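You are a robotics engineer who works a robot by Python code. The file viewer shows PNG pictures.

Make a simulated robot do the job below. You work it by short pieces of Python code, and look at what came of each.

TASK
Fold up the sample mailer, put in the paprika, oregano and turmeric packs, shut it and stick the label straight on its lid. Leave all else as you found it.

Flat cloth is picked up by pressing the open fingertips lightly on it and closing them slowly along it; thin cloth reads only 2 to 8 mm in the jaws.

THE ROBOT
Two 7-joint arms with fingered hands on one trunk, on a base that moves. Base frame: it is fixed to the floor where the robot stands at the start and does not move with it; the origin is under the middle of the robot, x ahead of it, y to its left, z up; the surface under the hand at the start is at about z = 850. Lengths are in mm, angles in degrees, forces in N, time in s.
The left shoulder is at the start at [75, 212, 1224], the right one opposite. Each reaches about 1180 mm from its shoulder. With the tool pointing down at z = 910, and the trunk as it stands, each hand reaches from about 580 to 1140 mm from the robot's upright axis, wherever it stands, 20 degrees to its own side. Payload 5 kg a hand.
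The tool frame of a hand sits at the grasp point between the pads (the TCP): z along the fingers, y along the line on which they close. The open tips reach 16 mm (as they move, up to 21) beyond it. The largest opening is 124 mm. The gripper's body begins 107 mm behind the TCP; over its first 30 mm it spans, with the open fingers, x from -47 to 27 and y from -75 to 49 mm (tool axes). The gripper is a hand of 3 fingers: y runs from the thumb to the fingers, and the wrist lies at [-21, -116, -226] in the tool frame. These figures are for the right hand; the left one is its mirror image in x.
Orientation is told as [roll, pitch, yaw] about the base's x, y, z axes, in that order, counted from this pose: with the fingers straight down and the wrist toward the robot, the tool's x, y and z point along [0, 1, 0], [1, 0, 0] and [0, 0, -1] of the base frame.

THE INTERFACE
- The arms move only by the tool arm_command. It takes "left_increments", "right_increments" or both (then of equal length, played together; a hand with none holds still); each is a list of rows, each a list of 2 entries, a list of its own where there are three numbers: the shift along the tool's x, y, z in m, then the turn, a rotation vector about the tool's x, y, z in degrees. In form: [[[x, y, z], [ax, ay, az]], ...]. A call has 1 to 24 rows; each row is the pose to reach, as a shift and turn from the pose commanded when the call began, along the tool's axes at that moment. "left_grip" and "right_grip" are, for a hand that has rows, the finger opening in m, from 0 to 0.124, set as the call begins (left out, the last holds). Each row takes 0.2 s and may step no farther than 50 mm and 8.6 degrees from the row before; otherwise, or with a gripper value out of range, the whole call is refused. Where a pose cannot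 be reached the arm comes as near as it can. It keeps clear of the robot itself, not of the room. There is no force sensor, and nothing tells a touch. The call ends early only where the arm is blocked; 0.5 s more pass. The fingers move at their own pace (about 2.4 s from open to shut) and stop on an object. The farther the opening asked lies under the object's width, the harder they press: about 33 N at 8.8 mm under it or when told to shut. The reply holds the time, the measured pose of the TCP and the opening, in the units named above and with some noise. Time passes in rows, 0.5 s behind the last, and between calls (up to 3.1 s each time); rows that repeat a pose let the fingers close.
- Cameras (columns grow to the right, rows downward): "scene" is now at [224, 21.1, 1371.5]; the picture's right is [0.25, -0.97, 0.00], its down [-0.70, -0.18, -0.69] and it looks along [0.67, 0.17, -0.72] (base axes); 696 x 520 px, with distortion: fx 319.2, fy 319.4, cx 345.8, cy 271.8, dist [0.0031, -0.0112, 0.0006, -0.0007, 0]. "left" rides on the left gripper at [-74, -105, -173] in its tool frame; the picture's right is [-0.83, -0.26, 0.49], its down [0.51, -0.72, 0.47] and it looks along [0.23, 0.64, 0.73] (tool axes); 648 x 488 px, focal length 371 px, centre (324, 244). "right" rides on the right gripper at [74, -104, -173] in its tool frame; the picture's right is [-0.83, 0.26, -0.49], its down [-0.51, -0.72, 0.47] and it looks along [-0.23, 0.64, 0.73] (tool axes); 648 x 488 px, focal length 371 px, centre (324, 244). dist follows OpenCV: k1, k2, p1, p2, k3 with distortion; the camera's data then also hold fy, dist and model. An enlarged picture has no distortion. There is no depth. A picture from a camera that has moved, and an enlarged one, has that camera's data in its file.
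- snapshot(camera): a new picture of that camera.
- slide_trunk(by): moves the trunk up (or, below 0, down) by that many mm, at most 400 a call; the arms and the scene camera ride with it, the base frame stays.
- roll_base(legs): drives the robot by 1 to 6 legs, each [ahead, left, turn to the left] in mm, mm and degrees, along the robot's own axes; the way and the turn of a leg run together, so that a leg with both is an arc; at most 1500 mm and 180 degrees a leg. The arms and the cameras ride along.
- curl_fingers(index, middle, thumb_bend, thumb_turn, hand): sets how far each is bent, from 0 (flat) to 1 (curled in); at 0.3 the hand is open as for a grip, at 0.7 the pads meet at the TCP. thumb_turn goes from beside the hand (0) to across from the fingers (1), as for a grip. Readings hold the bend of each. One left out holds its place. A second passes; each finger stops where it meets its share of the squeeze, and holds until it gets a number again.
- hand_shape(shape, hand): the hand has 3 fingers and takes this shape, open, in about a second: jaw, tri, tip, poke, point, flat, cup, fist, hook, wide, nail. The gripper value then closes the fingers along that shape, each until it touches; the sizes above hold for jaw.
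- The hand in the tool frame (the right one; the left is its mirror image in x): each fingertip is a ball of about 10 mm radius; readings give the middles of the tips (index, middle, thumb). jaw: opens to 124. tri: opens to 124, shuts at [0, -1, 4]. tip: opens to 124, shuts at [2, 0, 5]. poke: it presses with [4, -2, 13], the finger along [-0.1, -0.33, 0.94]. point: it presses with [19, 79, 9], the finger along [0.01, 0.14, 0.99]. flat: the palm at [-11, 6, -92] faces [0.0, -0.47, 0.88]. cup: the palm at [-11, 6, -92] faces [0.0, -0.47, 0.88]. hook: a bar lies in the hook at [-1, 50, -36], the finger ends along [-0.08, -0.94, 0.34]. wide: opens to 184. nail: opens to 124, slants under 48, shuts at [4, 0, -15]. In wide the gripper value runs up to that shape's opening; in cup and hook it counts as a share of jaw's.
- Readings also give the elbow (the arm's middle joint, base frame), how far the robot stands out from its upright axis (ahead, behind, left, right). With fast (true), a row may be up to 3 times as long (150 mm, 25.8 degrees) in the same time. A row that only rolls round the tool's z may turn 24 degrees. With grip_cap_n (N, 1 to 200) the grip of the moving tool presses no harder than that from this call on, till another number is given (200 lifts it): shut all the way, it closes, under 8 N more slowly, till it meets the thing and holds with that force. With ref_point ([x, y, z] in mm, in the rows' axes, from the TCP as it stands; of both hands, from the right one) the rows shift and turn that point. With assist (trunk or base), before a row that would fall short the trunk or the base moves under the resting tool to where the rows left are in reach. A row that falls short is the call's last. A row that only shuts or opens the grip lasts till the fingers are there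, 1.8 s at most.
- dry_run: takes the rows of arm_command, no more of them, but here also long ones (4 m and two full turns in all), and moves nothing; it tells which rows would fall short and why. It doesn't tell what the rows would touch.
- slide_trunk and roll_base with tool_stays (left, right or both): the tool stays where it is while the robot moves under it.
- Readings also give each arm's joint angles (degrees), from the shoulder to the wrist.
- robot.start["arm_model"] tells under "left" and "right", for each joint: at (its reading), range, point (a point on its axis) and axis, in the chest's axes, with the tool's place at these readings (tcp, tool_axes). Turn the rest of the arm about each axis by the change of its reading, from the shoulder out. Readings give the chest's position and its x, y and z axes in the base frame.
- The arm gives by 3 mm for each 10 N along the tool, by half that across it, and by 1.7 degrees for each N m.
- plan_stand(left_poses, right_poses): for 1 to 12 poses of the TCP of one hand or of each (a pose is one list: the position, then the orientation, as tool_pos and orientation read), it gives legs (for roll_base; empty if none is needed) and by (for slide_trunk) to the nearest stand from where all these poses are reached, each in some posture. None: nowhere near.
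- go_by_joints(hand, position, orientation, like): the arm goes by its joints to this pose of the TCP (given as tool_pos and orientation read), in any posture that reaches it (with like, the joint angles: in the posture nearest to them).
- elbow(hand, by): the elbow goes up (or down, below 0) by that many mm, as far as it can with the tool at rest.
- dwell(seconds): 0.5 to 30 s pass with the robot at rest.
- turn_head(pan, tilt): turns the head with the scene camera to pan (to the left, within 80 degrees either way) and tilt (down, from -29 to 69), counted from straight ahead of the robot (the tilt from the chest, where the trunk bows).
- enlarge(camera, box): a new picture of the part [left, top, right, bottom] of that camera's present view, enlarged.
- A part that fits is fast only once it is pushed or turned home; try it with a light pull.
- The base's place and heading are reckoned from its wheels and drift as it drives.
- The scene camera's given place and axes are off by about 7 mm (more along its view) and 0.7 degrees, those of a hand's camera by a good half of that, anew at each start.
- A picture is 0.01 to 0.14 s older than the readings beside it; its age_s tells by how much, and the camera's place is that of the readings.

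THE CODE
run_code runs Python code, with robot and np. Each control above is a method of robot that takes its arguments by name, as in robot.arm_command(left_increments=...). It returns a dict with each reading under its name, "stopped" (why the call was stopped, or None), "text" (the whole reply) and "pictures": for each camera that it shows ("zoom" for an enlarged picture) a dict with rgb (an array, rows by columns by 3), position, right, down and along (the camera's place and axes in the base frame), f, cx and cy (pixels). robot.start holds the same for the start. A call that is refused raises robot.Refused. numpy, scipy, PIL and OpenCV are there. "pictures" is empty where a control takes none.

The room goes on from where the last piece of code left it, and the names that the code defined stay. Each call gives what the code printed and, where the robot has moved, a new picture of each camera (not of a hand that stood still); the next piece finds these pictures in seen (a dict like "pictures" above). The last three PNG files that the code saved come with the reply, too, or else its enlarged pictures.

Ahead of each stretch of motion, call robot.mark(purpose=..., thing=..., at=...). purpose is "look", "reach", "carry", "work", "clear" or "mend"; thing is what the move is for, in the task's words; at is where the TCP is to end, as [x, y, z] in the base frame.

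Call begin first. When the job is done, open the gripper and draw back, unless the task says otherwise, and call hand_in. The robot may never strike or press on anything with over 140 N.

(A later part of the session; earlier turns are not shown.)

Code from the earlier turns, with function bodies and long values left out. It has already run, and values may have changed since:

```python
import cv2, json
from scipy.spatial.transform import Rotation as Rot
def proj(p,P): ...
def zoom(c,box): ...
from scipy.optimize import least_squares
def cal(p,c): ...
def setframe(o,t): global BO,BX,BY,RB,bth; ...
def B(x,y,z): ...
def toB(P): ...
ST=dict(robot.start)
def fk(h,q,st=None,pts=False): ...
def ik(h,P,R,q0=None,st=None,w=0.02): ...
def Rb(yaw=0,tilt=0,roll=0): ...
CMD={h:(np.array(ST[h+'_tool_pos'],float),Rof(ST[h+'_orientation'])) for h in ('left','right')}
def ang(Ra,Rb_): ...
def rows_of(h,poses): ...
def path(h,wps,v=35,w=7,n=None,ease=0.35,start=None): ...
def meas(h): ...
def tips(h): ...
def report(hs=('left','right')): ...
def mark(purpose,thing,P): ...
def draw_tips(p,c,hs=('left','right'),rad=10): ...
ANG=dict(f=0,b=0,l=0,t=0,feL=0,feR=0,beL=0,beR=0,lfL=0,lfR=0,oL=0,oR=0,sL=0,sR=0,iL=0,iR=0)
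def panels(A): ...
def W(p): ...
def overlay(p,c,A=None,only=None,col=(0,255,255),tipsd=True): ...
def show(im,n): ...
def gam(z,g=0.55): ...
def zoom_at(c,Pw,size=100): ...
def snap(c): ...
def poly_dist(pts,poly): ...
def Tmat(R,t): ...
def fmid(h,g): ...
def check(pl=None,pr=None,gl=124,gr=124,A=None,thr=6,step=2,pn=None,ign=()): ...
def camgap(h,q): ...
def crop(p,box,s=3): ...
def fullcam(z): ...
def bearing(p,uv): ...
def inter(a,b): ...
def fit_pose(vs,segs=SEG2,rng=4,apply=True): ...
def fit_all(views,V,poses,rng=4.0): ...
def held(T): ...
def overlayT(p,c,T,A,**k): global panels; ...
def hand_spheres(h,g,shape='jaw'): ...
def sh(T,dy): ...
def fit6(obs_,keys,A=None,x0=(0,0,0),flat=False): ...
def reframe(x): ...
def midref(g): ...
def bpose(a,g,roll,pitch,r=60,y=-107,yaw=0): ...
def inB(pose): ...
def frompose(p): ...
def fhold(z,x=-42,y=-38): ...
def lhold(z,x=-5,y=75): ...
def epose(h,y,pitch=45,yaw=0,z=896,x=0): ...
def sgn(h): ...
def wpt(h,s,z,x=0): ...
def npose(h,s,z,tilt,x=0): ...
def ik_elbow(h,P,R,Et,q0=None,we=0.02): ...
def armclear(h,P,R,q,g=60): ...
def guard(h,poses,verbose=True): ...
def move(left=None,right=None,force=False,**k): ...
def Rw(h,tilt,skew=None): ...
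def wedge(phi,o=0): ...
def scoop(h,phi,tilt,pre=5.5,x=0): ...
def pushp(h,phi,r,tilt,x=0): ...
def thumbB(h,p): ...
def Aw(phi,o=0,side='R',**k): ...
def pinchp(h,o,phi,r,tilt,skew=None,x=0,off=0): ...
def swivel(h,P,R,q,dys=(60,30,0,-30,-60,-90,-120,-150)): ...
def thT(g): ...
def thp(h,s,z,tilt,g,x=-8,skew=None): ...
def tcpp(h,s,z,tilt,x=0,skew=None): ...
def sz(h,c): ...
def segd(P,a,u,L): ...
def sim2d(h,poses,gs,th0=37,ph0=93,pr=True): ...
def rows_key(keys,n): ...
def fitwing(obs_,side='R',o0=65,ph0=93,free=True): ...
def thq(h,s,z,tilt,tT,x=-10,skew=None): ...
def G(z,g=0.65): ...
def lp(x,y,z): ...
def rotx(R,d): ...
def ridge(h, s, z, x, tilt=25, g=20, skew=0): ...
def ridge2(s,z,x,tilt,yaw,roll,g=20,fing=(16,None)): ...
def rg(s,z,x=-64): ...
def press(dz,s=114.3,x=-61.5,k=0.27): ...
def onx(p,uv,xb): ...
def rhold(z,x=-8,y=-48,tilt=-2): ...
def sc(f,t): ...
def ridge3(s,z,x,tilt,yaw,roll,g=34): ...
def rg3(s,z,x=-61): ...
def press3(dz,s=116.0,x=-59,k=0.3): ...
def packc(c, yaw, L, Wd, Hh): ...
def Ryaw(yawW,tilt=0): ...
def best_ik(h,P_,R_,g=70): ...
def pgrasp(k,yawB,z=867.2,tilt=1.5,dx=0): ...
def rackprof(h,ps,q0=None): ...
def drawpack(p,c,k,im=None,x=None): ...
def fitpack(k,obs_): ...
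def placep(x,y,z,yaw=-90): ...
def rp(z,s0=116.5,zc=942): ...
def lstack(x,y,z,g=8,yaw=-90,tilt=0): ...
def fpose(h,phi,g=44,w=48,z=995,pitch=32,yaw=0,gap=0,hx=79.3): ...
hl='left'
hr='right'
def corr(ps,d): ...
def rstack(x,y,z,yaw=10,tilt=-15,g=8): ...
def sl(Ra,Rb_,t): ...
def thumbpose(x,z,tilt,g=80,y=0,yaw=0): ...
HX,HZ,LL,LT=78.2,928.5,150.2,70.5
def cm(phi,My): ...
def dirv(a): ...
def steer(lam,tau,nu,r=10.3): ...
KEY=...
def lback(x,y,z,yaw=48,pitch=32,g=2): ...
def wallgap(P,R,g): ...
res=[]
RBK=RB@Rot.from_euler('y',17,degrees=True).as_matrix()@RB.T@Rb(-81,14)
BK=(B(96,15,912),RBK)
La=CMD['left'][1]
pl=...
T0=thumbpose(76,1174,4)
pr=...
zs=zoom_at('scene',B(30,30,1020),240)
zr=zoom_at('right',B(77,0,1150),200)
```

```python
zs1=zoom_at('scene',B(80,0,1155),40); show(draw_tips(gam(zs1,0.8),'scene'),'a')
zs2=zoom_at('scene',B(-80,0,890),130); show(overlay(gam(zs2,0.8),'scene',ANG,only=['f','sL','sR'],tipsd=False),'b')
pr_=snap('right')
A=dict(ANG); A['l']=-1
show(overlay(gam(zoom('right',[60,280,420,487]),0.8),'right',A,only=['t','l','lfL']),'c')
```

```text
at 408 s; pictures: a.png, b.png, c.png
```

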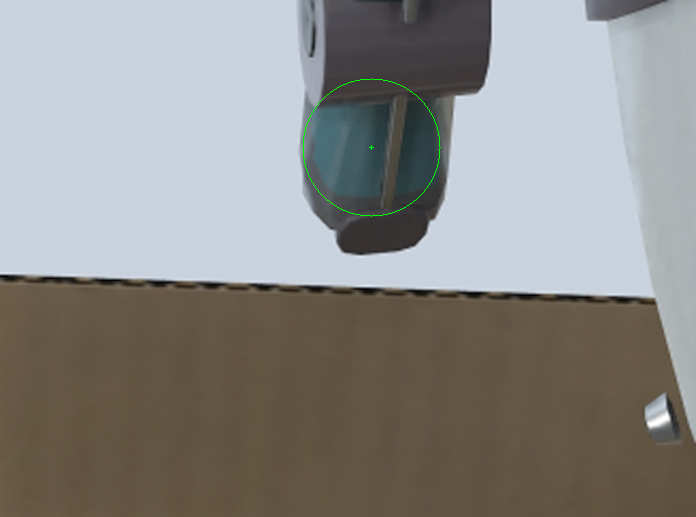

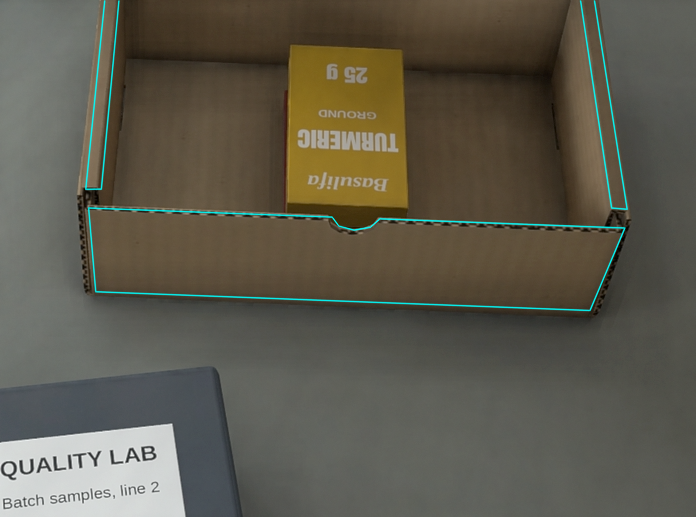

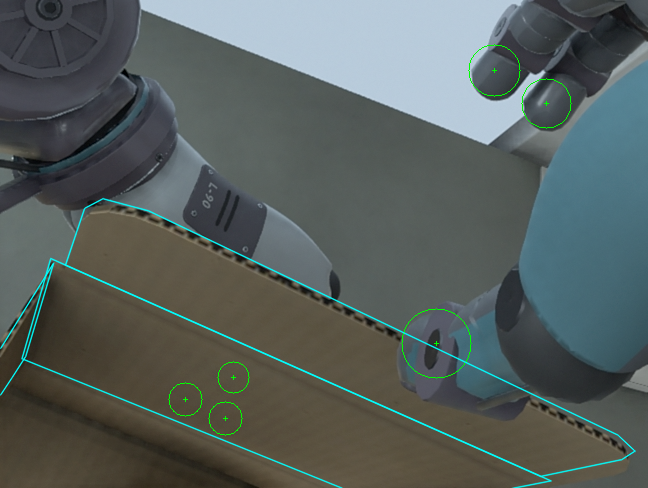

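```python
zr1=zoom_at('right',B(83,15,1150),100)
def edgefit(obs_,x0=(83,1149)):
    # obs_: (pic,cam,uv) on a line along y
    def f(x):
        r=[]
        for p,c,uv in obs_:
            a,b=proj(cal(p,c),np.array([B(x[0],-20,x[1]),B(x[0],20,x[1])])); d=(b-a)/np.linalg.norm(b-a); e=np.array(uv)-a; r.append(d[0]*e[1]-d[1]*e[0])
        return r
    s=least_squares(f,x0); return s.x.round(1),np.round(s.fun,1)
show(draw_tips(gam(zr1,0.8),'right'),'a')
print(edgefit([(zs1,'scene',(370,290)),(zr,'right',(300,207)),(zr,'right',(600,353))]))
```

```text
(array([  82.3, 1149.6]), array([ 0. ,  1.6, -1.7]))
at 408 s; pictures: a.png
```

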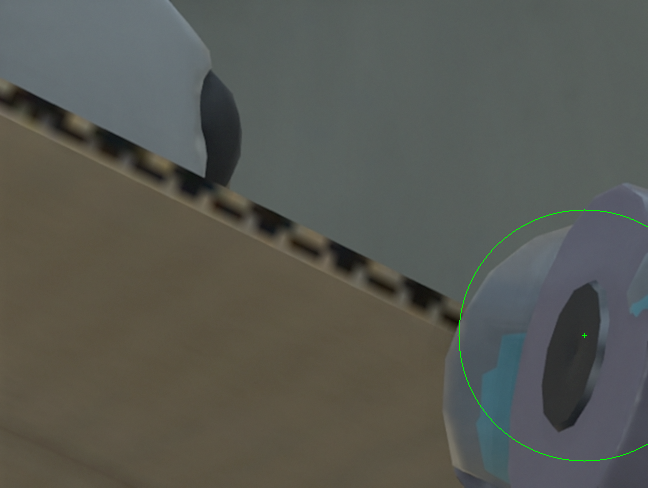

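```python
KEY=np.array(KEY,float)
def spose(lam,tau=None,tilt=None,d=(0,0),g=80,nu=None):
    tau=np.interp(lam,KEY[:,0],KEY[:,1]) if tau is None else tau; tilt=np.interp(lam,KEY[:,0],KEY[:,2]) if tilt is None else tilt
    b,t,F,_,_=steer(lam,tau,tilt+4 if nu is None else nu); R=Rb(0,tilt); Fw=RB@np.array([F[0],0,F[1]]); Ft=R.T@Fw
    ov=R@(Ft*np.array([0,0.35,0.3])); P,R=thumbpose(b[0]+1+d[0],b[1]-1.5+d[1],tilt,g); return (P+ov,R)
mark('work','mailer lid',spose(63)[0])
L0=thumbpose(81.3,1166,4); L1=thumbpose(81.3,1156.3,4)
move(right=path(hr,[L0],n=2)+path(hr,[L1],n=4,start=L0,ease=0.2),quiet=True); report(['right'])
zs1=zoom_at('scene',B(80,0,1150),50); show(draw_tips(gam(zs1,0.8),'scene'),'a')
zr1=zoom_at('right',B(83,5,1150),130); show(draw_tips(gam(zr1,0.8),'right'),'b')
```

```text
right guard {} q_end [55.0, 14.0, -15.0, 103.0, 8.0, -105.0, 24.0]
right tcpB [ 129.9   -2.4 1164.9] err [-1.6 -2.4  1.6] 0.1 grip 80.1 jaw tipsT [[9.1, 49.6, 5.4], [-15.8, 48.9, 5.4], [0.4, -50.3, 4.1]]
   tipsB [[179.7, 6.8, 1162.9], [179.1, -18.1, 1162.8], [80.0, -2.1, 1157.4]] q [55.3, 13.9, -15.1, 103.1, 8.5, -105.2, 24.2] elbowB [-250. -196. 1059.]
at 410 s; pictures: scene, right, a.png, b.png
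```

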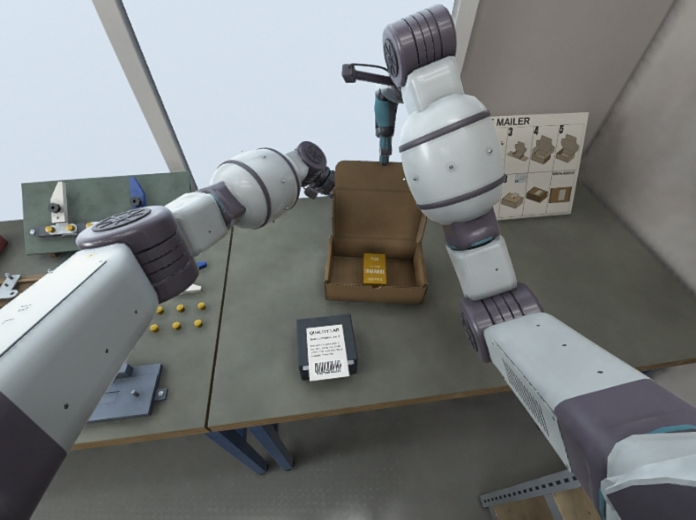

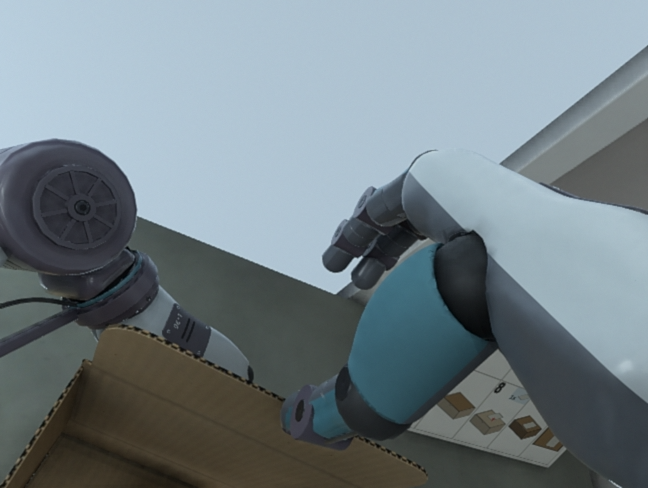

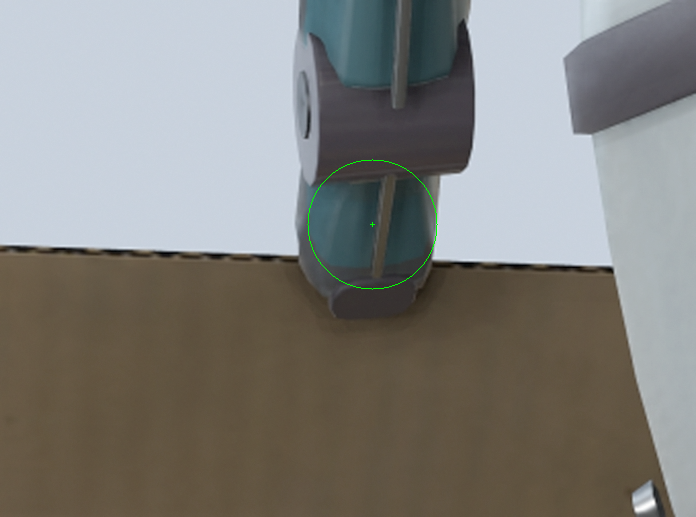

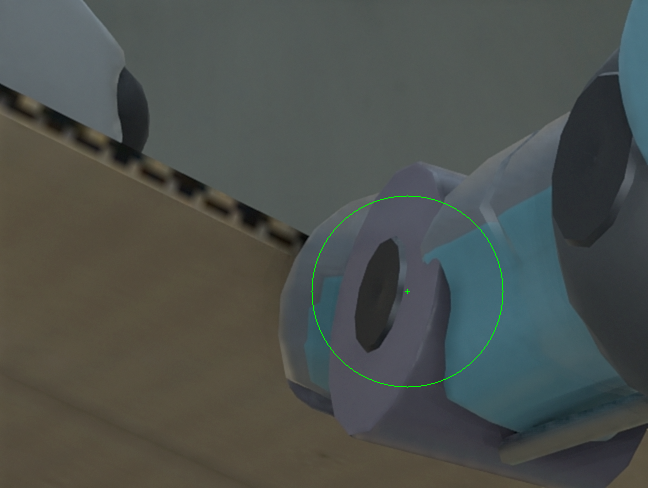

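```python
print(edgefit([(zs1,'scene',(200,255)),(zs1,'scene',(550,268)),(zr1,'right',(100,147)),(zr1,'right',(280,233))]))
print(toB(cal(zs1,'scene')['position']),toB(cal(zr1,'right')['position']))
im=gam(zr1,0.8)['rgb'].copy(); q=cal(zr1,'right'); P,R=meas('right')
for d,col in (((0,0,0),(0,255,0)),((0,0,3),(255,0,0)),((0,-2,3),(0,0,255)),((2,0,2),(255,255,0))):
    c=P+R@(np.array([0.4,-50.3,4.1])+d); u=proj(q,c); rr=q['f']*10/((c-q['position'])@q['along']); cv2.circle(im,tuple(np.round(u).astype(int)),int(rr),col,1,cv2.LINE_AA)
show(im,'a')
```

```text
(array([  82.8, 1149.3]), array([ 1.2, -1.2, -0. ,  0. ]))
[-541.66535845   60.38852558 1525.26473723] [   9.33803683   77.82437132 1338.62842752]
at 410 s; pictures: a.png
```

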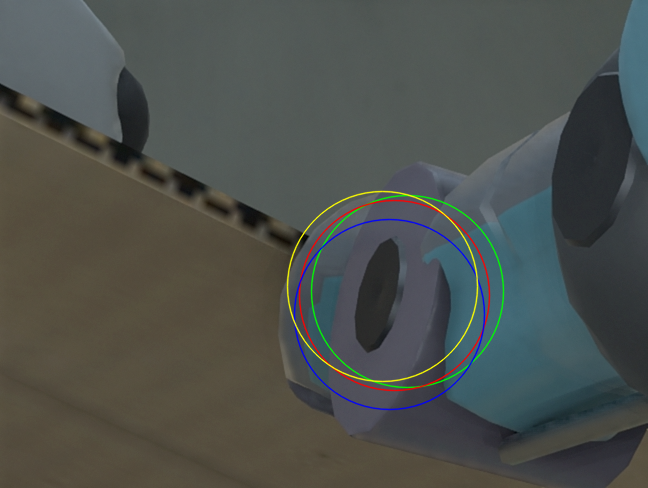

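```python
L2=thumbpose(85.2,1156.0,4,y=1.5)
move(right=[thumbpose(81.3,1160.5,4),thumbpose(83.5,1164,4,y=1),thumbpose(85.2,1163,4,y=1.5),thumbpose(85.2,1159,4,y=1.5),L2],quiet=True); report(['right'])
zs1=zoom_at('scene',B(80,0,1150),50); show(draw_tips(gam(zs1,0.8),'scene'),'a')
zr1=zoom_at('right',B(83,5,1150),130); show(draw_tips(gam(zr1,0.8),'right'),'b')
```

```text
right guard {} q_end [55.0, 14.0, -15.0, 102.0, 8.0, -104.0, 24.0]
right tcpB [ 1.3380e+02 -2.0000e-01  1.1653e+03] err [-1.5 -1.7  2.3] 0.1 grip 80.1 jaw tipsT [[9.1, 49.6, 5.4], [-15.8, 48.9, 5.4], [0.4, -50.3, 4.1]]
   tipsB [[183.7, 9.0, 1163.3], [183.0, -15.9, 1163.2], [83.9, 0.1, 1157.8]] q [55.6, 13.7, -15.2, 102.4, 8.4, -104.9, 24.1] elbowB [-249. -195. 1061.]
at 411 s; pictures: scene, right, a.png, b.png
```

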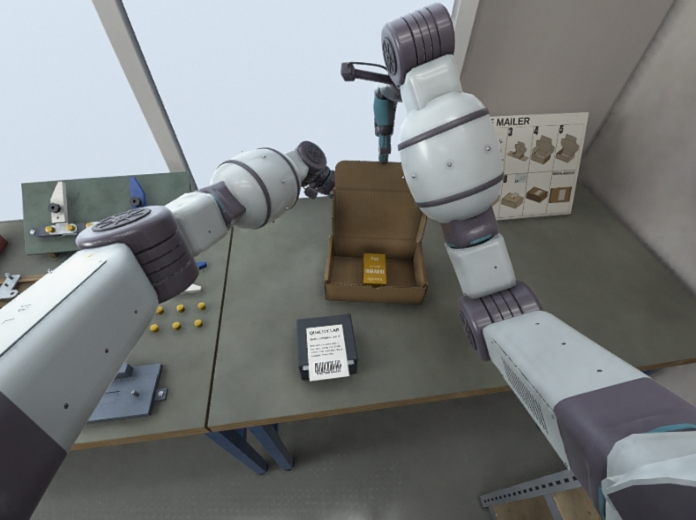

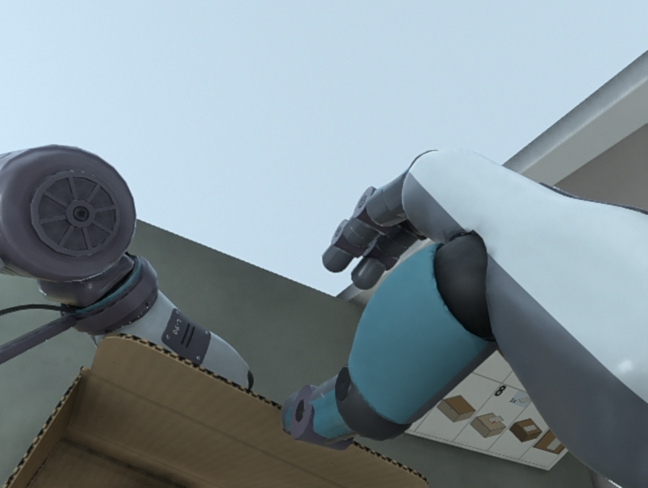

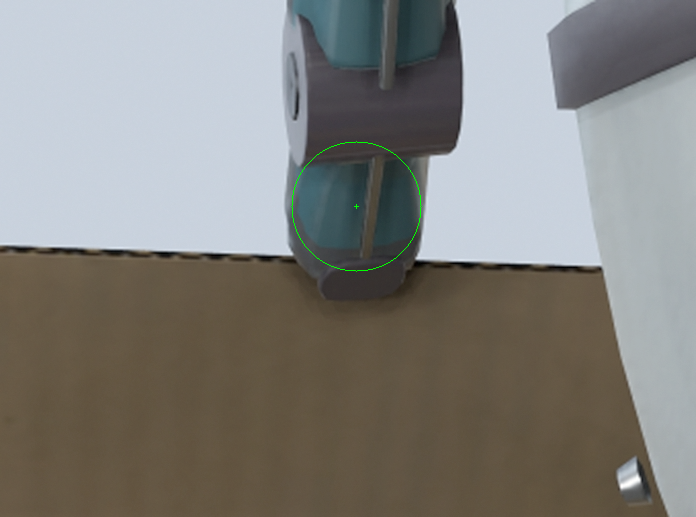

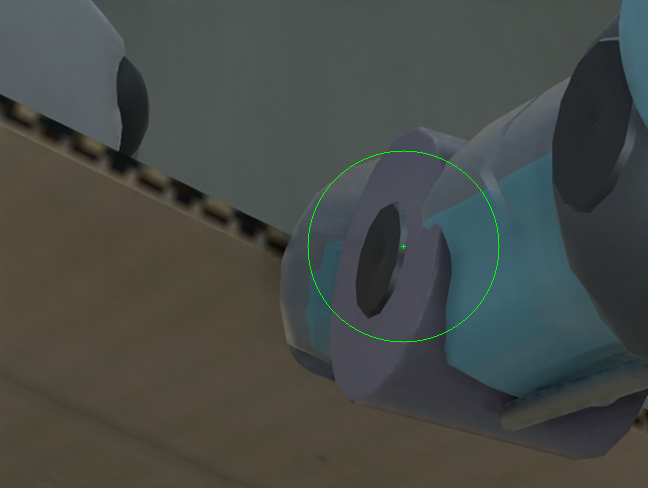

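```python
def sp(lam,d=(3.5,-2.5),y=1.5,**k):
    P,R=spose(lam,d=d,**k); return (P+RB[:,1]*y,R)
pr=[thumbpose(85,1153.3,4,y=1.5),sp(0),sp(1.5),sp(3.5),sp(5.5),sp(8),sp(10),sp(12)]
move(right=pr,quiet=True); report(['right'])
A=dict(ANG); A.update(l=13,t=17)
zs=zoom_at('scene',B(30,10,1050),200); show(overlay(gam(zs,0.8),'scene',A,only=['l','t','lfR','lfL','f']),'a')
zr1=zoom_at('right',tips('right')[2],150); show(draw_tips(gam(zr1,0.8),'right'),'b')
```

```text
right guard {} q_end [49.0, 15.0, -16.0, 114.0, 6.0, -108.0, 27.0]
right tcpB [  62.4    1.2 1153.7] err [-5.  -0.3  5.6] 1.3 grip 80.1 jaw tipsT [[9.1, 49.6, 5.4], [-15.8, 48.9, 5.4], [-1.5, -54.4, 3.1]]
   tipsB [[112.3, 10.3, 1152.5], [111.6, -14.6, 1152.3], [8.5, -0.3, 1146.0]] q [49.6, 14.7, -15.6, 113.8, 7.8, -109.3, 26.8] elbowB [-279. -210. 1027.]
at 413 s; pictures: scene, right, a.png, b.png
```

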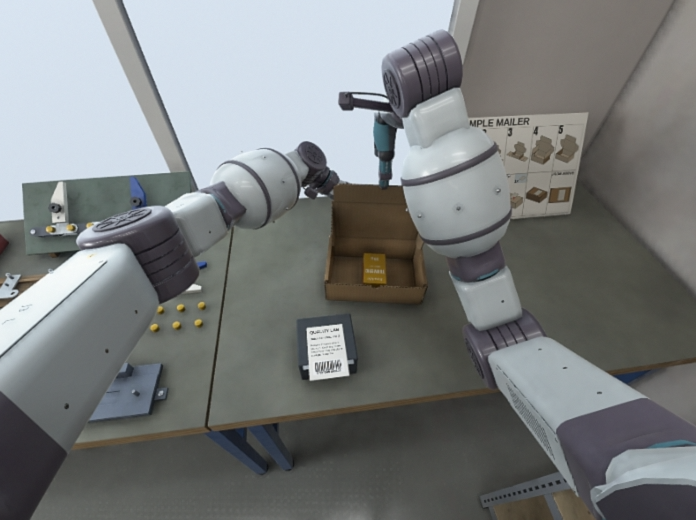

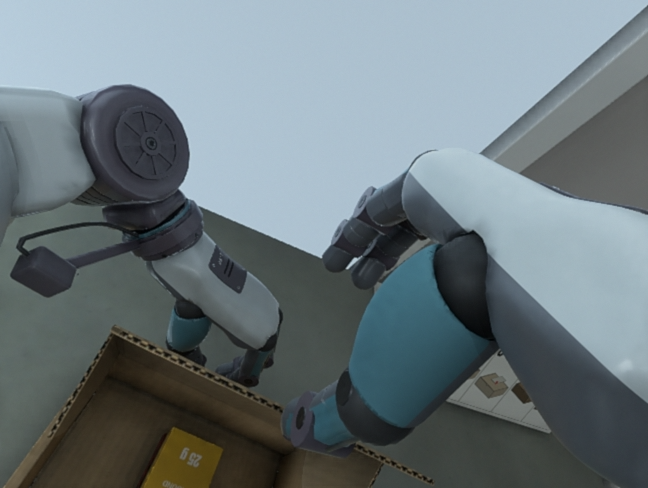

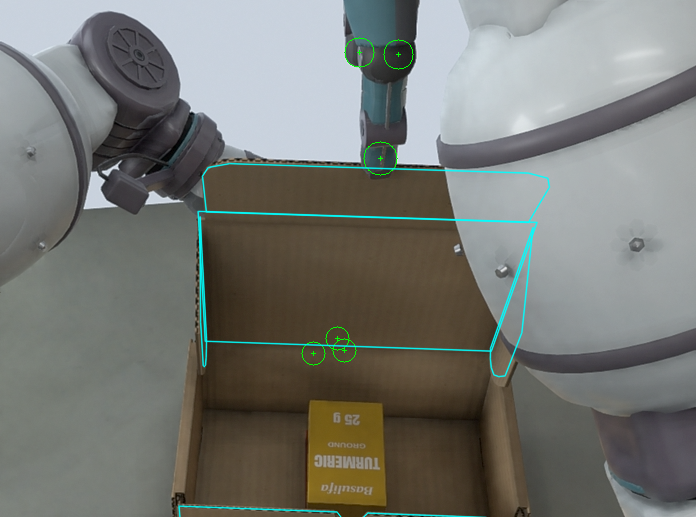

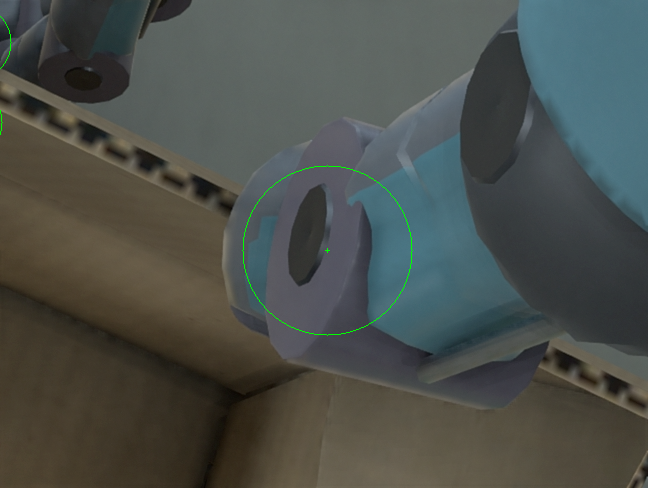

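```python
def dd(l): return (np.interp(l,[12,25],[3.5,6.5]),np.interp(l,[12,25],[-2.5,-3.5]))
pr=[sp(l,d=dd(l)) for l in (14,17,20,23.5,27,30.5,34,37)]
check(pr=pr,gl=4,gr=80,A=lambda s:{**ANG,'l':15+23*s,'t':np.interp(14+23*s,KEY[:,0],KEY[:,1])},step=1,thr=12,ign=('thumb_tip/t',))
move(right=pr,quiet=True); report(['right'])
A=dict(ANG); A.update(l=38,t=62)
zs=zoom_at('scene',B(0,10,990),200); show(overlay(gam(zs,0.8),'scene',A,only=['l','t','lfR','lfL','f']),'a')
show(overlay(gam(snap('right'),0.8),'right',A,only=['l','t','lfR','lfL','f','sL']),'b')
show(overlay(gam(snap('left'),0.8),'left',A,only=['l','t','lfL','f','sL']),'c')
```

```text
n 8 {}
   right [29.0, 19.0, -20.0, 130.0, -4.0, -96.0, 33.0] elbow [-415. -265.  944.]
right guard {} q_end [29.0, 19.0, -20.0, 130.0, -4.0, -96.0, 33.0]
right tcpB [ -31.1    1.2 1062.6] err [-2.7 -0.3  4.7] 0.4 grip 79.6 jaw tipsT [[9.1, 49.6, 5.4], [-15.8, 48.9, 5.4], [-0.5, -51.4, 3.9]]
   tipsB [[18.2, 10.3, 1070.6], [17.5, -14.6, 1070.3], [-79.6, 0.7, 1045.2]] q [29.3, 19.0, -20.2, 130.6, -3.0, -96.8, 33.3] elbowB [-414. -266.  944.]
at 415 s; pictures: scene, right, a.png, b.png, c.png
```

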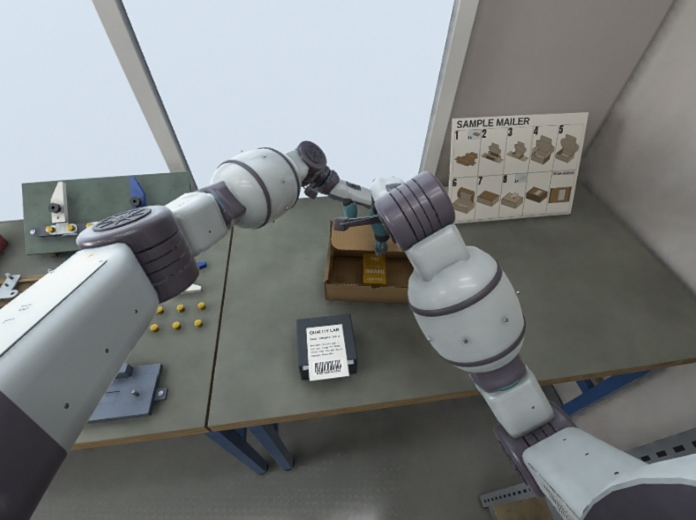

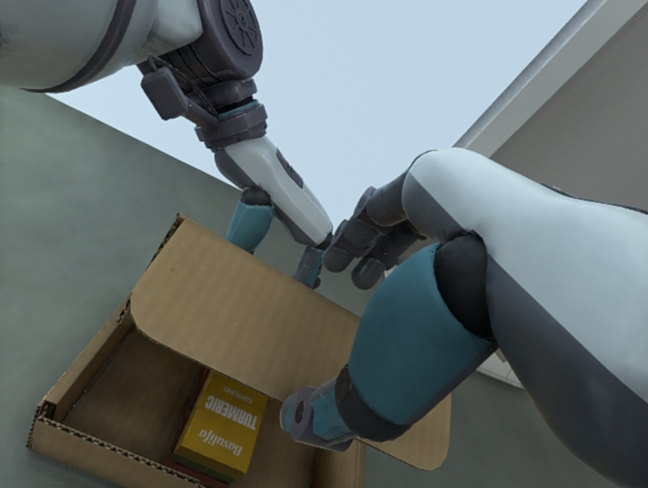

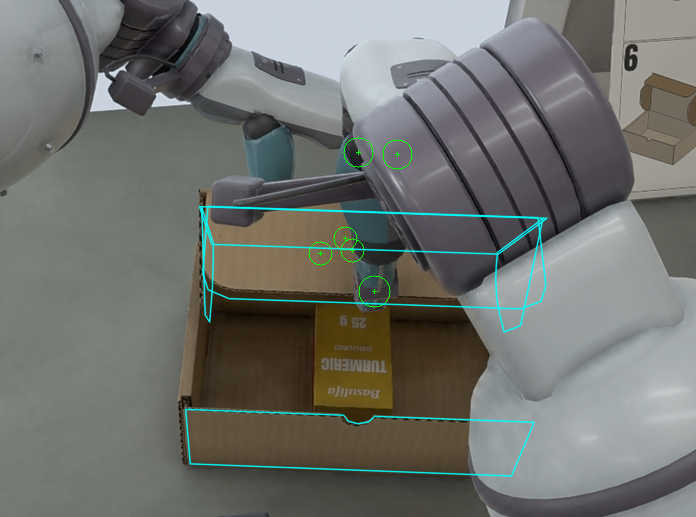

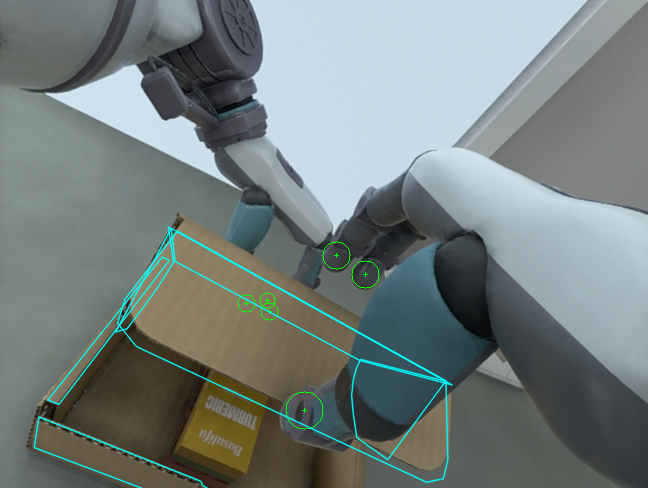

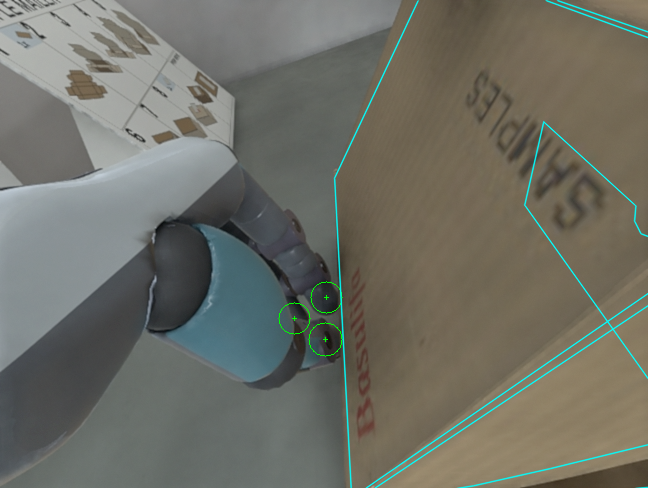

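```python
prr=snap('right')
ob=[(zs,'scene','l',2,(201,191)),(zs,'scene','t',4,(232,289)),(zs,'scene','f',7,(187,409)),(zs,'scene','f',8,(190,463)),(prr,'right','l',2,(181,214)),(prr,'right','t',4,(146,335)),(prr,'right','t',3,(416,466)),(prr,'right','f',7,(38,418))]
T_,A_,x_=fit6(ob,['l','t','f','b'],A=A,flat=True)
A2=dict(ANG); A2.update(l=A_['l']+A_['b']-89,t=A_['t'])
show(overlay(gam(zs,0.8),'scene',A2,only=['l','t','lfR','lfL','f']),'a')
show(overlay(gam(prr,0.8),'right',A2,only=['l','t','lfR','lfL','f','sL']),'b')
show(G(zoom('right',[0,200,300,487]),0.7),'c')
lam=A2['l']-1; print(steer(lam,A2['t'],19))
```

```text
{'x': -0.9, 'y': -1.4, 'yaw': -0.6, 'z': -0.0, 'roll': 0.0, 'pitch': 0.0, 'l': 37.6, 't': 75.1, 'f': 83.3, 'b': 86.4} res [1.0, 3.0, 1.0, 1.0, 1.0, 1.0, 0.0, 1.0]
(array([ -76.23064599, 1040.51101648]), array([ -72.54971598, 1029.82732656]), array([ 5.20273225, -6.878614  ]), np.float64(37.10252922816796), np.float64(19.121378899762163))
at 415 s; pictures: a.png, b.png, c.png
```

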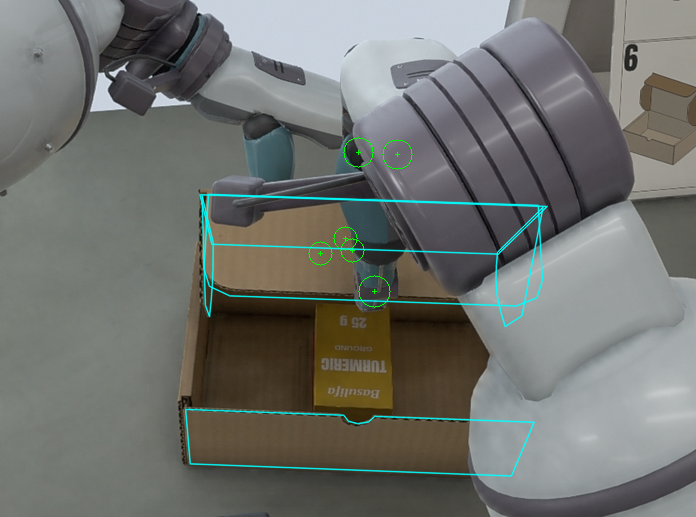

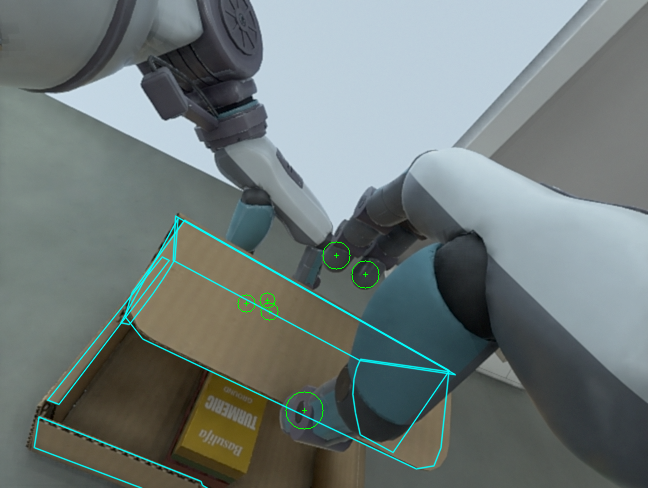

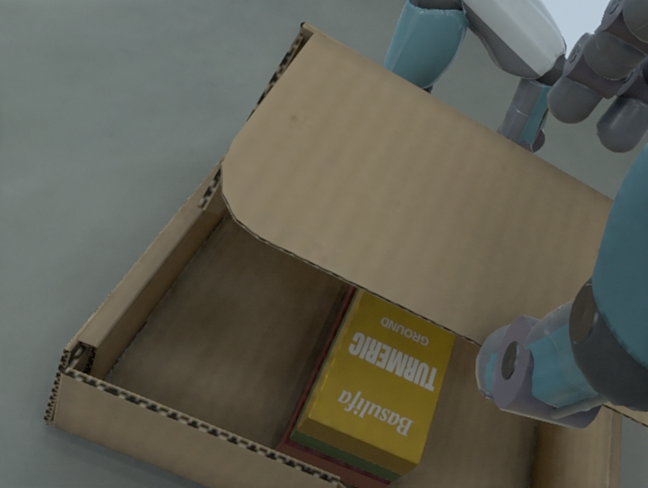

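```python
def lidpt(lam,s,off=12.5): return np.array([HX,HZ])+s*dirv(lam)+off*dirv(lam-90)
def tuckpt(lam,tau,a,off=12): return np.array([HX,HZ])+LL*dirv(lam)+a*dirv(lam+tau)+off*dirv(lam+tau-90)
for lam,tau in ((34,72),(38,77),(42,82),(46,87),(50,91),(53,94)):
    b,t,F,g_,n_=steer(lam,tau,35,r=11); f=b+100*np.array([np.cos(np.radians(17)),np.sin(np.radians(17))]); e=f-np.array([HX,HZ])
    print(lam,tau,b.round(1),t.round(1),round(g_),round(n_),'finger s',round(e@dirv(lam),1),'off',round(e@dirv(lam-90),1))
for lam,tau,a in ((53,94,68),(57,97,57),(61,99,47),(66,98,40),(72,95,30),(80,92,14)):
    th=tuckpt(lam,tau,a); f=lidpt(lam,98); d=f-th; print(lam,tau,a,th.round(1),f.round(1),'g',round(np.linalg.norm(d)-20,1),'tilt',round(np.degrees(np.arctan2(d[1],d[0])),1),'tip',tuckpt(lam,tau,LT,1.2).round(1))
```

```text
34 72 [ -80.1 1043.6] [ -73.6 1033.6] 37 35 finger s 154.7 off 28.7
38 77 [ -84.9 1027. ] [ -78.2 1017.1] 41 35 finger s 142.2 off 25.5
42 82 [ -87.6 1010.5] [ -80.8 1000.7] 45 35 finger s 129.7 off 22.3
46 87 [-88.5 994.6] [-81.4 984.8] 49 43 finger s 117.3 off 19.2
50 91 [-88.6 980.2] [-81.2 970.3] 53 51 finger s 106.6 off 16.2
53 94 [-87.9 969.8] [-80.2 959.8] 56 57 finger s 98.8 off 13.9
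53 94 68 [-88.9 968.4] [  7.5 997.5] g 80.6 tilt 16.8 tip [-81.2 960.4]
57 97 57 [-83.5 964.3] [  2.8 992.4] g 70.8 tilt 18.0 tip [-79.8 947.5]
61 99 47 [-80.5 961.3] [ -1.5 986.9] g 63.1 tilt 18.0 tip [-78.4 935.5]
66 98 40 [-81.6 954.4] [ -6.2 979.8] g 59.5 tilt 18.6 tip [-79.6 922.2]
72 95 30 [-83.1 948.4] [-11.1 970.7] g 55.3 tilt 17.2 tip [-81.7 906.5]
80 92 14 [-83.5 942.4] [-16.1 957.8] g 49.2 tilt 12.9 tip [-80.7 884.9]
at 415 s; pictures: none, as the robot has not moved
```

```python
def tb(x,z,tilt,g=80,e=(3.8,-3.8),y=1.0): return thumbpose(x+e[0],z+e[1],tilt,g,y=y)
pr=[tb(*steer(l,t,35,r=11)[0],ti,e=e) for l,t,ti,e in ((36.5,75,16,(3.6,-4.2)),(40,79.5,16.3,(3.7,-4)),(44,84.5,16.6,(3.8,-3.8)),(48,89,17,(4,-3.5)),(51,92,17,(4.2,-3.3)),(52.5,93.5,17,(4.2,-3.3)))]
move(right=pr,quiet=True); report()
A=dict(ANG); A.update(l=53.5,t=93.5)
zs=zoom_at('scene',B(0,10,950),170); show(overlay(gam(zs,0.8),'scene',A,only=['l','t','lfL','f']),'a')
prr=snap('right'); show(overlay(gam(prr,0.8),'right',A,only=['l','t','lfL','f','sL']),'b')
zr=zoom('right',[0,170,380,456]); show(G(zr,0.7),'c')
```

```text
right guard {} q_end [21.0, 21.0, -22.0, 128.0, -8.0, -86.0, 37.0]
left tcpB [ 97.   14.8 913. ] err [ 1.  -0.2  1. ] 0.2 grip 2.6 jaw tipsT [[-9.1, 10.5, 6.5], [16.5, 11.0, 5.6], [0.4, -12.2, 4.5]]
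   tipsB [[89.0, 1.8, 911.5], [113.5, 5.5, 905.0], [93.6, 25.5, 906.4]] q [79.1, 5.0, -81.4, 41.9, 122.2, -66.0, -62.8] elbowB [-249.  347. 1195.]
right tcpB [-37.9   1.3 988.1] err [-1.3  0.3  1.7] 0.6 grip 83.0 jaw tipsT [[9.1, 49.6, 5.4], [-15.8, 48.9, 5.4], [-0.5, -51.4, 3.9]]
   tipsB [[11.2, 10.5, 997.2], [10.5, -14.4, 996.8], [-86.0, 0.9, 969.7]] q [21.0, 20.1, -21.6, 128.5, -7.8, -86.1, 36.3] elbowB [-472. -285.  925.]
at 417 s; pictures: scene, right, a.png, b.png, c.png
```

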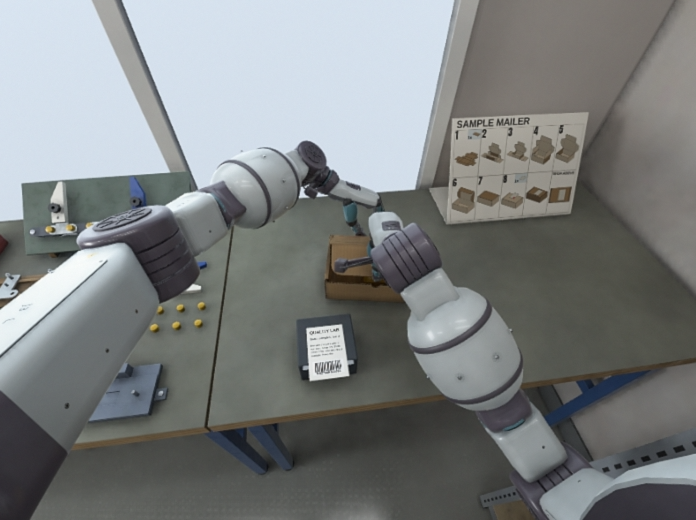

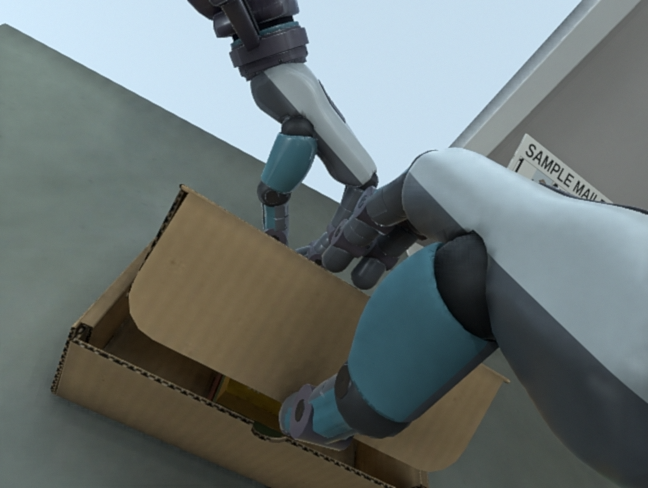

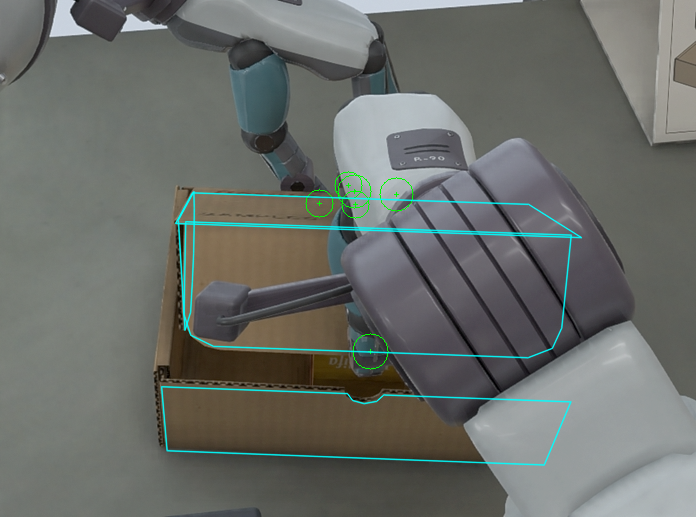

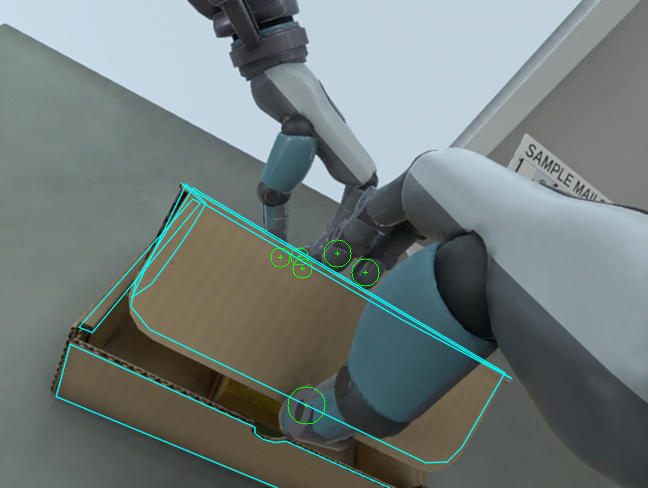

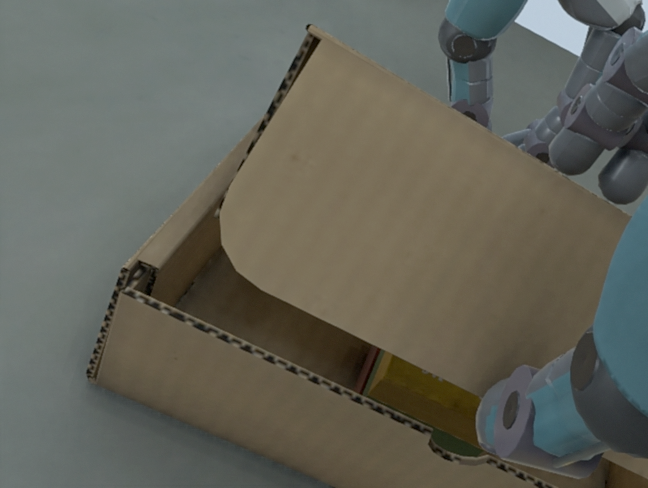

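```python
show(G(zs,0.7),'a')
zr2=zoom('right',[330,330,540,487]); show(G(zr2,0.7),'b')
ob=[(zs,'scene','l',2,(178,217)),(zs,'scene','t',4,(212,345)),(zs,'scene','f',7,(162,380)),(zs,'scene','f',8,(166,445)),(prr,'right','l',2,(181,186)),(prr,'right','l',1,(510,382)),(prr,'right','t',4,(148,336)),(prr,'right','t',3,(426,470)),(prr,'right','f',7,(73,340)),(prr,'right','f',8,(57,392))]
T_,A_,x_=fit6(ob,['l','t','f','b'],A=A,flat=True)
pn=panels(A_); print((pn['t'][[3,4]]@T_[:3,:3].T+T_[:3,3]).round(1),(pn['f'][[1,7]]@T_[:3,:3].T+T_[:3,3]).round(1))
T_,A_,x_=fit6(ob,['l','t','f'],A={**A,'b':87},flat=False)
```

```text
{'x': 0.6, 'y': -1.4, 'yaw': -1.1, 'z': 0.0, 'roll': 0.0, 'pitch': -0.0, 'l': 56.0, 't': 88.7, 'f': 84.2, 'b': 87.6} res [5.0, 2.0, 2.0, 2.0, 2.0, 0.0, 6.0, 0.0, 1.0, 2.0]
[[-84.3 -87.8 961.3]
 [-80.9  88.2 961.3]] [[ -85.2 -117.9  927.4]
 [ -80.7  118.4  927.4]]
{'x': -0.3, 'y': -0.4, 'yaw': -0.5, 'z': 2.9, 'roll': 0.4, 'pitch': 0.4, 'l': 57.8, 't': 88.2, 'f': 83.6} res [6.0, 4.0, 1.0, 0.0, 2.0, 0.0, 4.0, 1.0, 2.0, 0.0]
at 417 s; pictures: a.png, b.png
```

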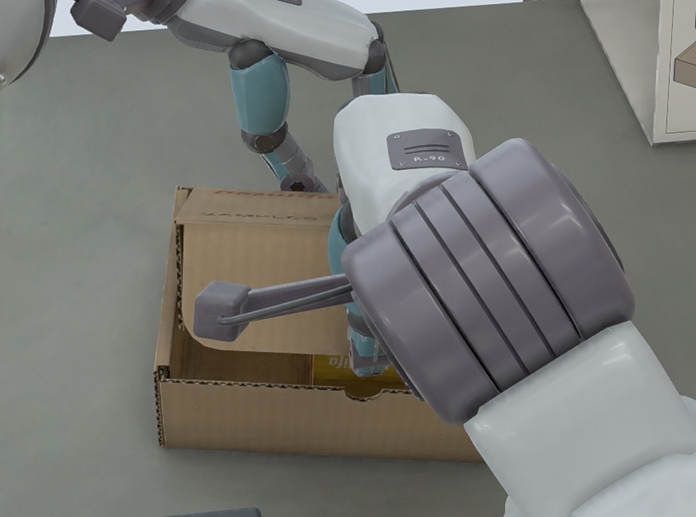

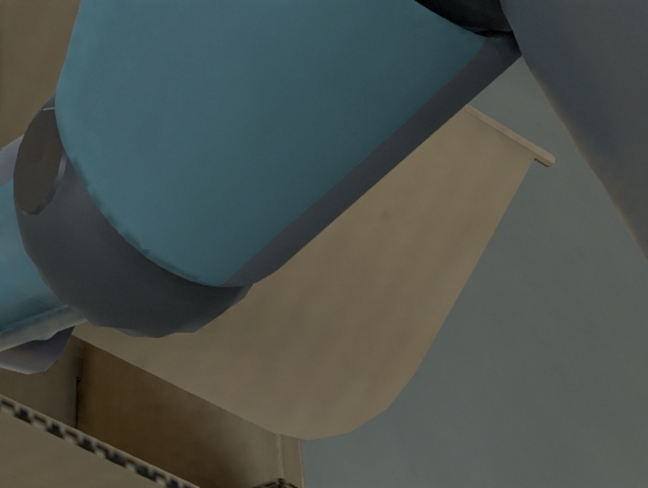

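```python
pll=snap('left'); show(overlay(gam(pll,0.8),'left',A,only=['l','t','lfL','f','sL','b']),'a')
def linefit(obs_,keys,A,x0=(0,0,0),prior=None,extra=None):
    A=dict(A); A0=dict(A)
    def pans(x):
        A.update({k:v for k,v in zip(keys,x[3:])}); pn=panels(A); R=Rot.from_euler('z',x[2],degrees=True).as_matrix()
        return {k:v@R.T+[x[0],x[1],0] for k,v in pn.items()}
    def f(x):
        pn=pans(x); r=[]
        for p,c,n,i,j,off,uv in obs_:
            poly=pn[n]; nn=np.cross(poly[1]-poly[0],poly[-1]-poly[0]); nn/=np.linalg.norm(nn)
            if nn@(poly.mean(0)-[0,0,890])<0: nn=-nn
            q=cal(p,c); a,b=proj(q,W(poly[[i,j]]+nn*off)); d=(b-a)/np.linalg.norm(b-a); e=np.array(uv)-a
            dist=np.linalg.norm(W(poly[[i,j]].mean(0))-q['position']); r.append((d[0]*e[1]-d[1]*e[0])*dist/q['f'])
        r+= [(A[k]-A0[k])*(prior or {}).get(k,0.01) for k in keys]
        if extra: r+=extra(pn)
        return np.array(r)
    s=least_squares(f,list(x0)+[A[k] for k in keys],loss='soft_l1',f_scale=1); pn=pans(s.x)
    print(dict(zip(['x','y','yaw']+keys,s.x.round(1).tolist())),'res mm',s.fun.round(1).tolist()); return pn,dict(A),s.x
ob=[(zr,'right','t',3,4,2.3,(275,291)),(zr,'right','t',3,4,2.3,(470,392)),(zr2,'right','t',3,4,2.3,(110,352)),(zr2,'right','t',3,4,2.3,(260,425)),
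    (zr2,'right','t',0,1,2.3,(520,185)),(zr2,'right','t',0,1,2.3,(430,350)),(zr,'right','t',6,7,2.3,(305,65)),(zr,'right','t',6,7,2.3,(240,175)),
    (zr,'right','l',1,2,2.3,(340,38)),(zr,'right','l',1,2,2.3,(610,204)),(zr2,'right','l',1,2,2.3,(520,133)),
    (zr,'right','f',6,7,1.2,(160,306)),(zr,'right','f',6,7,1.2,(410,421)),(zr2,'right','f',1,2,1.2,(20,412)),(zr,'right','f',0,8,2.3,(150,414)),(zr,'right','f',0,8,2.3,(280,477)),
    (zs,'scene','t',3,4,2.3,(240,349)),(zs,'scene','t',3,4,2.3,(340,354)),(zs,'scene','f',6,7,1.2,(200,384)),(zs,'scene','f',6,7,1.2,(330,390)),(zs,'scene','f',0,8,2.3,(200,449)),(zs,'scene','f',0,8,2.3,(460,460)),
    (zs,'scene','l',0,3,2.3,(200,187)),(zs,'scene','l',0,3,2.3,(330,194)),(zs,'scene','f',7,8,1.2,(164,410)),(zr,'right','f',7,8,1.2,(112,335))]
pn,A_,x_=linefit(ob,['l','t','f','b'],{**A,'b':88},prior={'b':0.5})
print(pn['t'][[3,4]].round(1),pn['f'][[1,7]].round(1),pn['l'].round(1))
```

```text
{'x': -0.5, 'y': -0.9, 'yaw': -0.8, 'l': 55.5, 't': 91.5, 'f': 86.2, 'b': 88.1} res mm [0.4, -1.1, -0.7, -0.6, 0.9, 0.1, -0.7, 0.3, 0.4, -0.7, 0.2, -0.3, 0.4, -0.3, -0.3, -3.6, 1.4, 1.2, 0.0, 0.2, 2.9, 4.0, -0.0, -0.9, -0.4, -0.7, 0.0, -0.0, 0.0, 0.1]
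[[-82.8 -87.8 959. ]
 [-80.4  88.1 959. ]] [[ -83.  -118.   927.6]
 [ -79.8  118.3  927.6]] [[  76.7 -112.4  927.7]
 [ -44.2 -110.8 1016.7]
 [ -41.3  110.  1016.7]
 [  79.7  108.4  927.7]]
at 417 s; pictures: a.png
```

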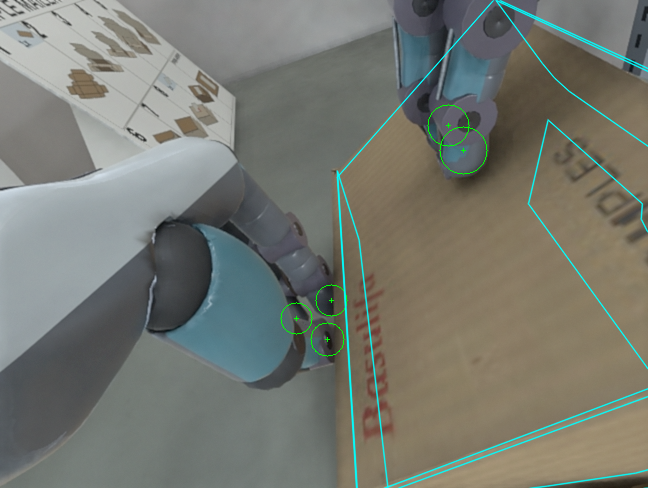

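```python
def mould(lam,tau,a,s=98,dx=0,e=(1.5,-1.7),y=1.0,toff=9.2):
    th=tuckpt(lam,tau,a,toff)+[dx,0]; f=lidpt(lam,s)+[dx,0]; d=f-th; tilt=np.degrees(np.arctan2(d[1],d[0])); m=(f+th)/2+e
    R=Rb(0,tilt); return (B(m[0],y,m[1])-R@np.array([0,0,4.5]),R),np.linalg.norm(d)-20.5,tilt
M1,g1,t1=mould(60.5,100.5,48); print(toB(M1[0]),g1,t1)
move(right=path(hr,[M1],n=5,ease=0),rg=g1-4,quiet=True); report()
A=dict(ANG); A.update(l=61.5,t=100.5,f=85)
zs=zoom_at('scene',B(0,10,950),170); show(overlay(gam(zs,0.8),'scene',A,only=['l','t','lfL','f']),'a')
prr=snap('right'); show(overlay(gam(prr,0.8),'right',A,only=['l','t','lfL','f','sL']),'b')
zr=zoom('right',[0,170,380,456]); show(G(zr,0.7),'c')
```

```text
[-38.93236855   1.         976.38444848] 60.26340797793708 19.956134501028224
right guard {} q_end [19.0, 21.0, -23.0, 128.0, -12.0, -82.0, 38.0]
left tcpB [ 96.8  14.6 911.2] err [ 0.8 -0.4 -0.8] 0.2 grip 3.7 jaw tipsT [[-7.9, 10.5, 4.9], [16.5, 11.0, 5.6], [0.4, -12.2, 4.5]]
   tipsB [[90.4, 2.1, 910.8], [113.4, 5.3, 903.2], [93.5, 25.3, 904.6]] q [79.2, 5.2, -81.4, 42.4, 122.1, -65.9, -62.6] elbowB [-253.  349. 1194.]
right tcpB [-4.09e+01  1.00e-01  9.78e+02] err [-2.  -0.9  1.6] 0.5 grip 70.4 jaw tipsT [[9.3, 40.8, 5.2], [-15.8, 41.6, 3.6], [-0.5, -51.4, 3.9]]
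   tipsB [[-0.8, 9.3, 986.9], [-0.6, -15.8, 988.5], [-88.0, -0.3, 957.0]] q [18.9, 21.0, -22.5, 128.8, -10.8, -81.9, 38.4] elbowB [-490. -293.  923.]
at 418 s; pictures: scene, right, a.png, b.png, c.png
```

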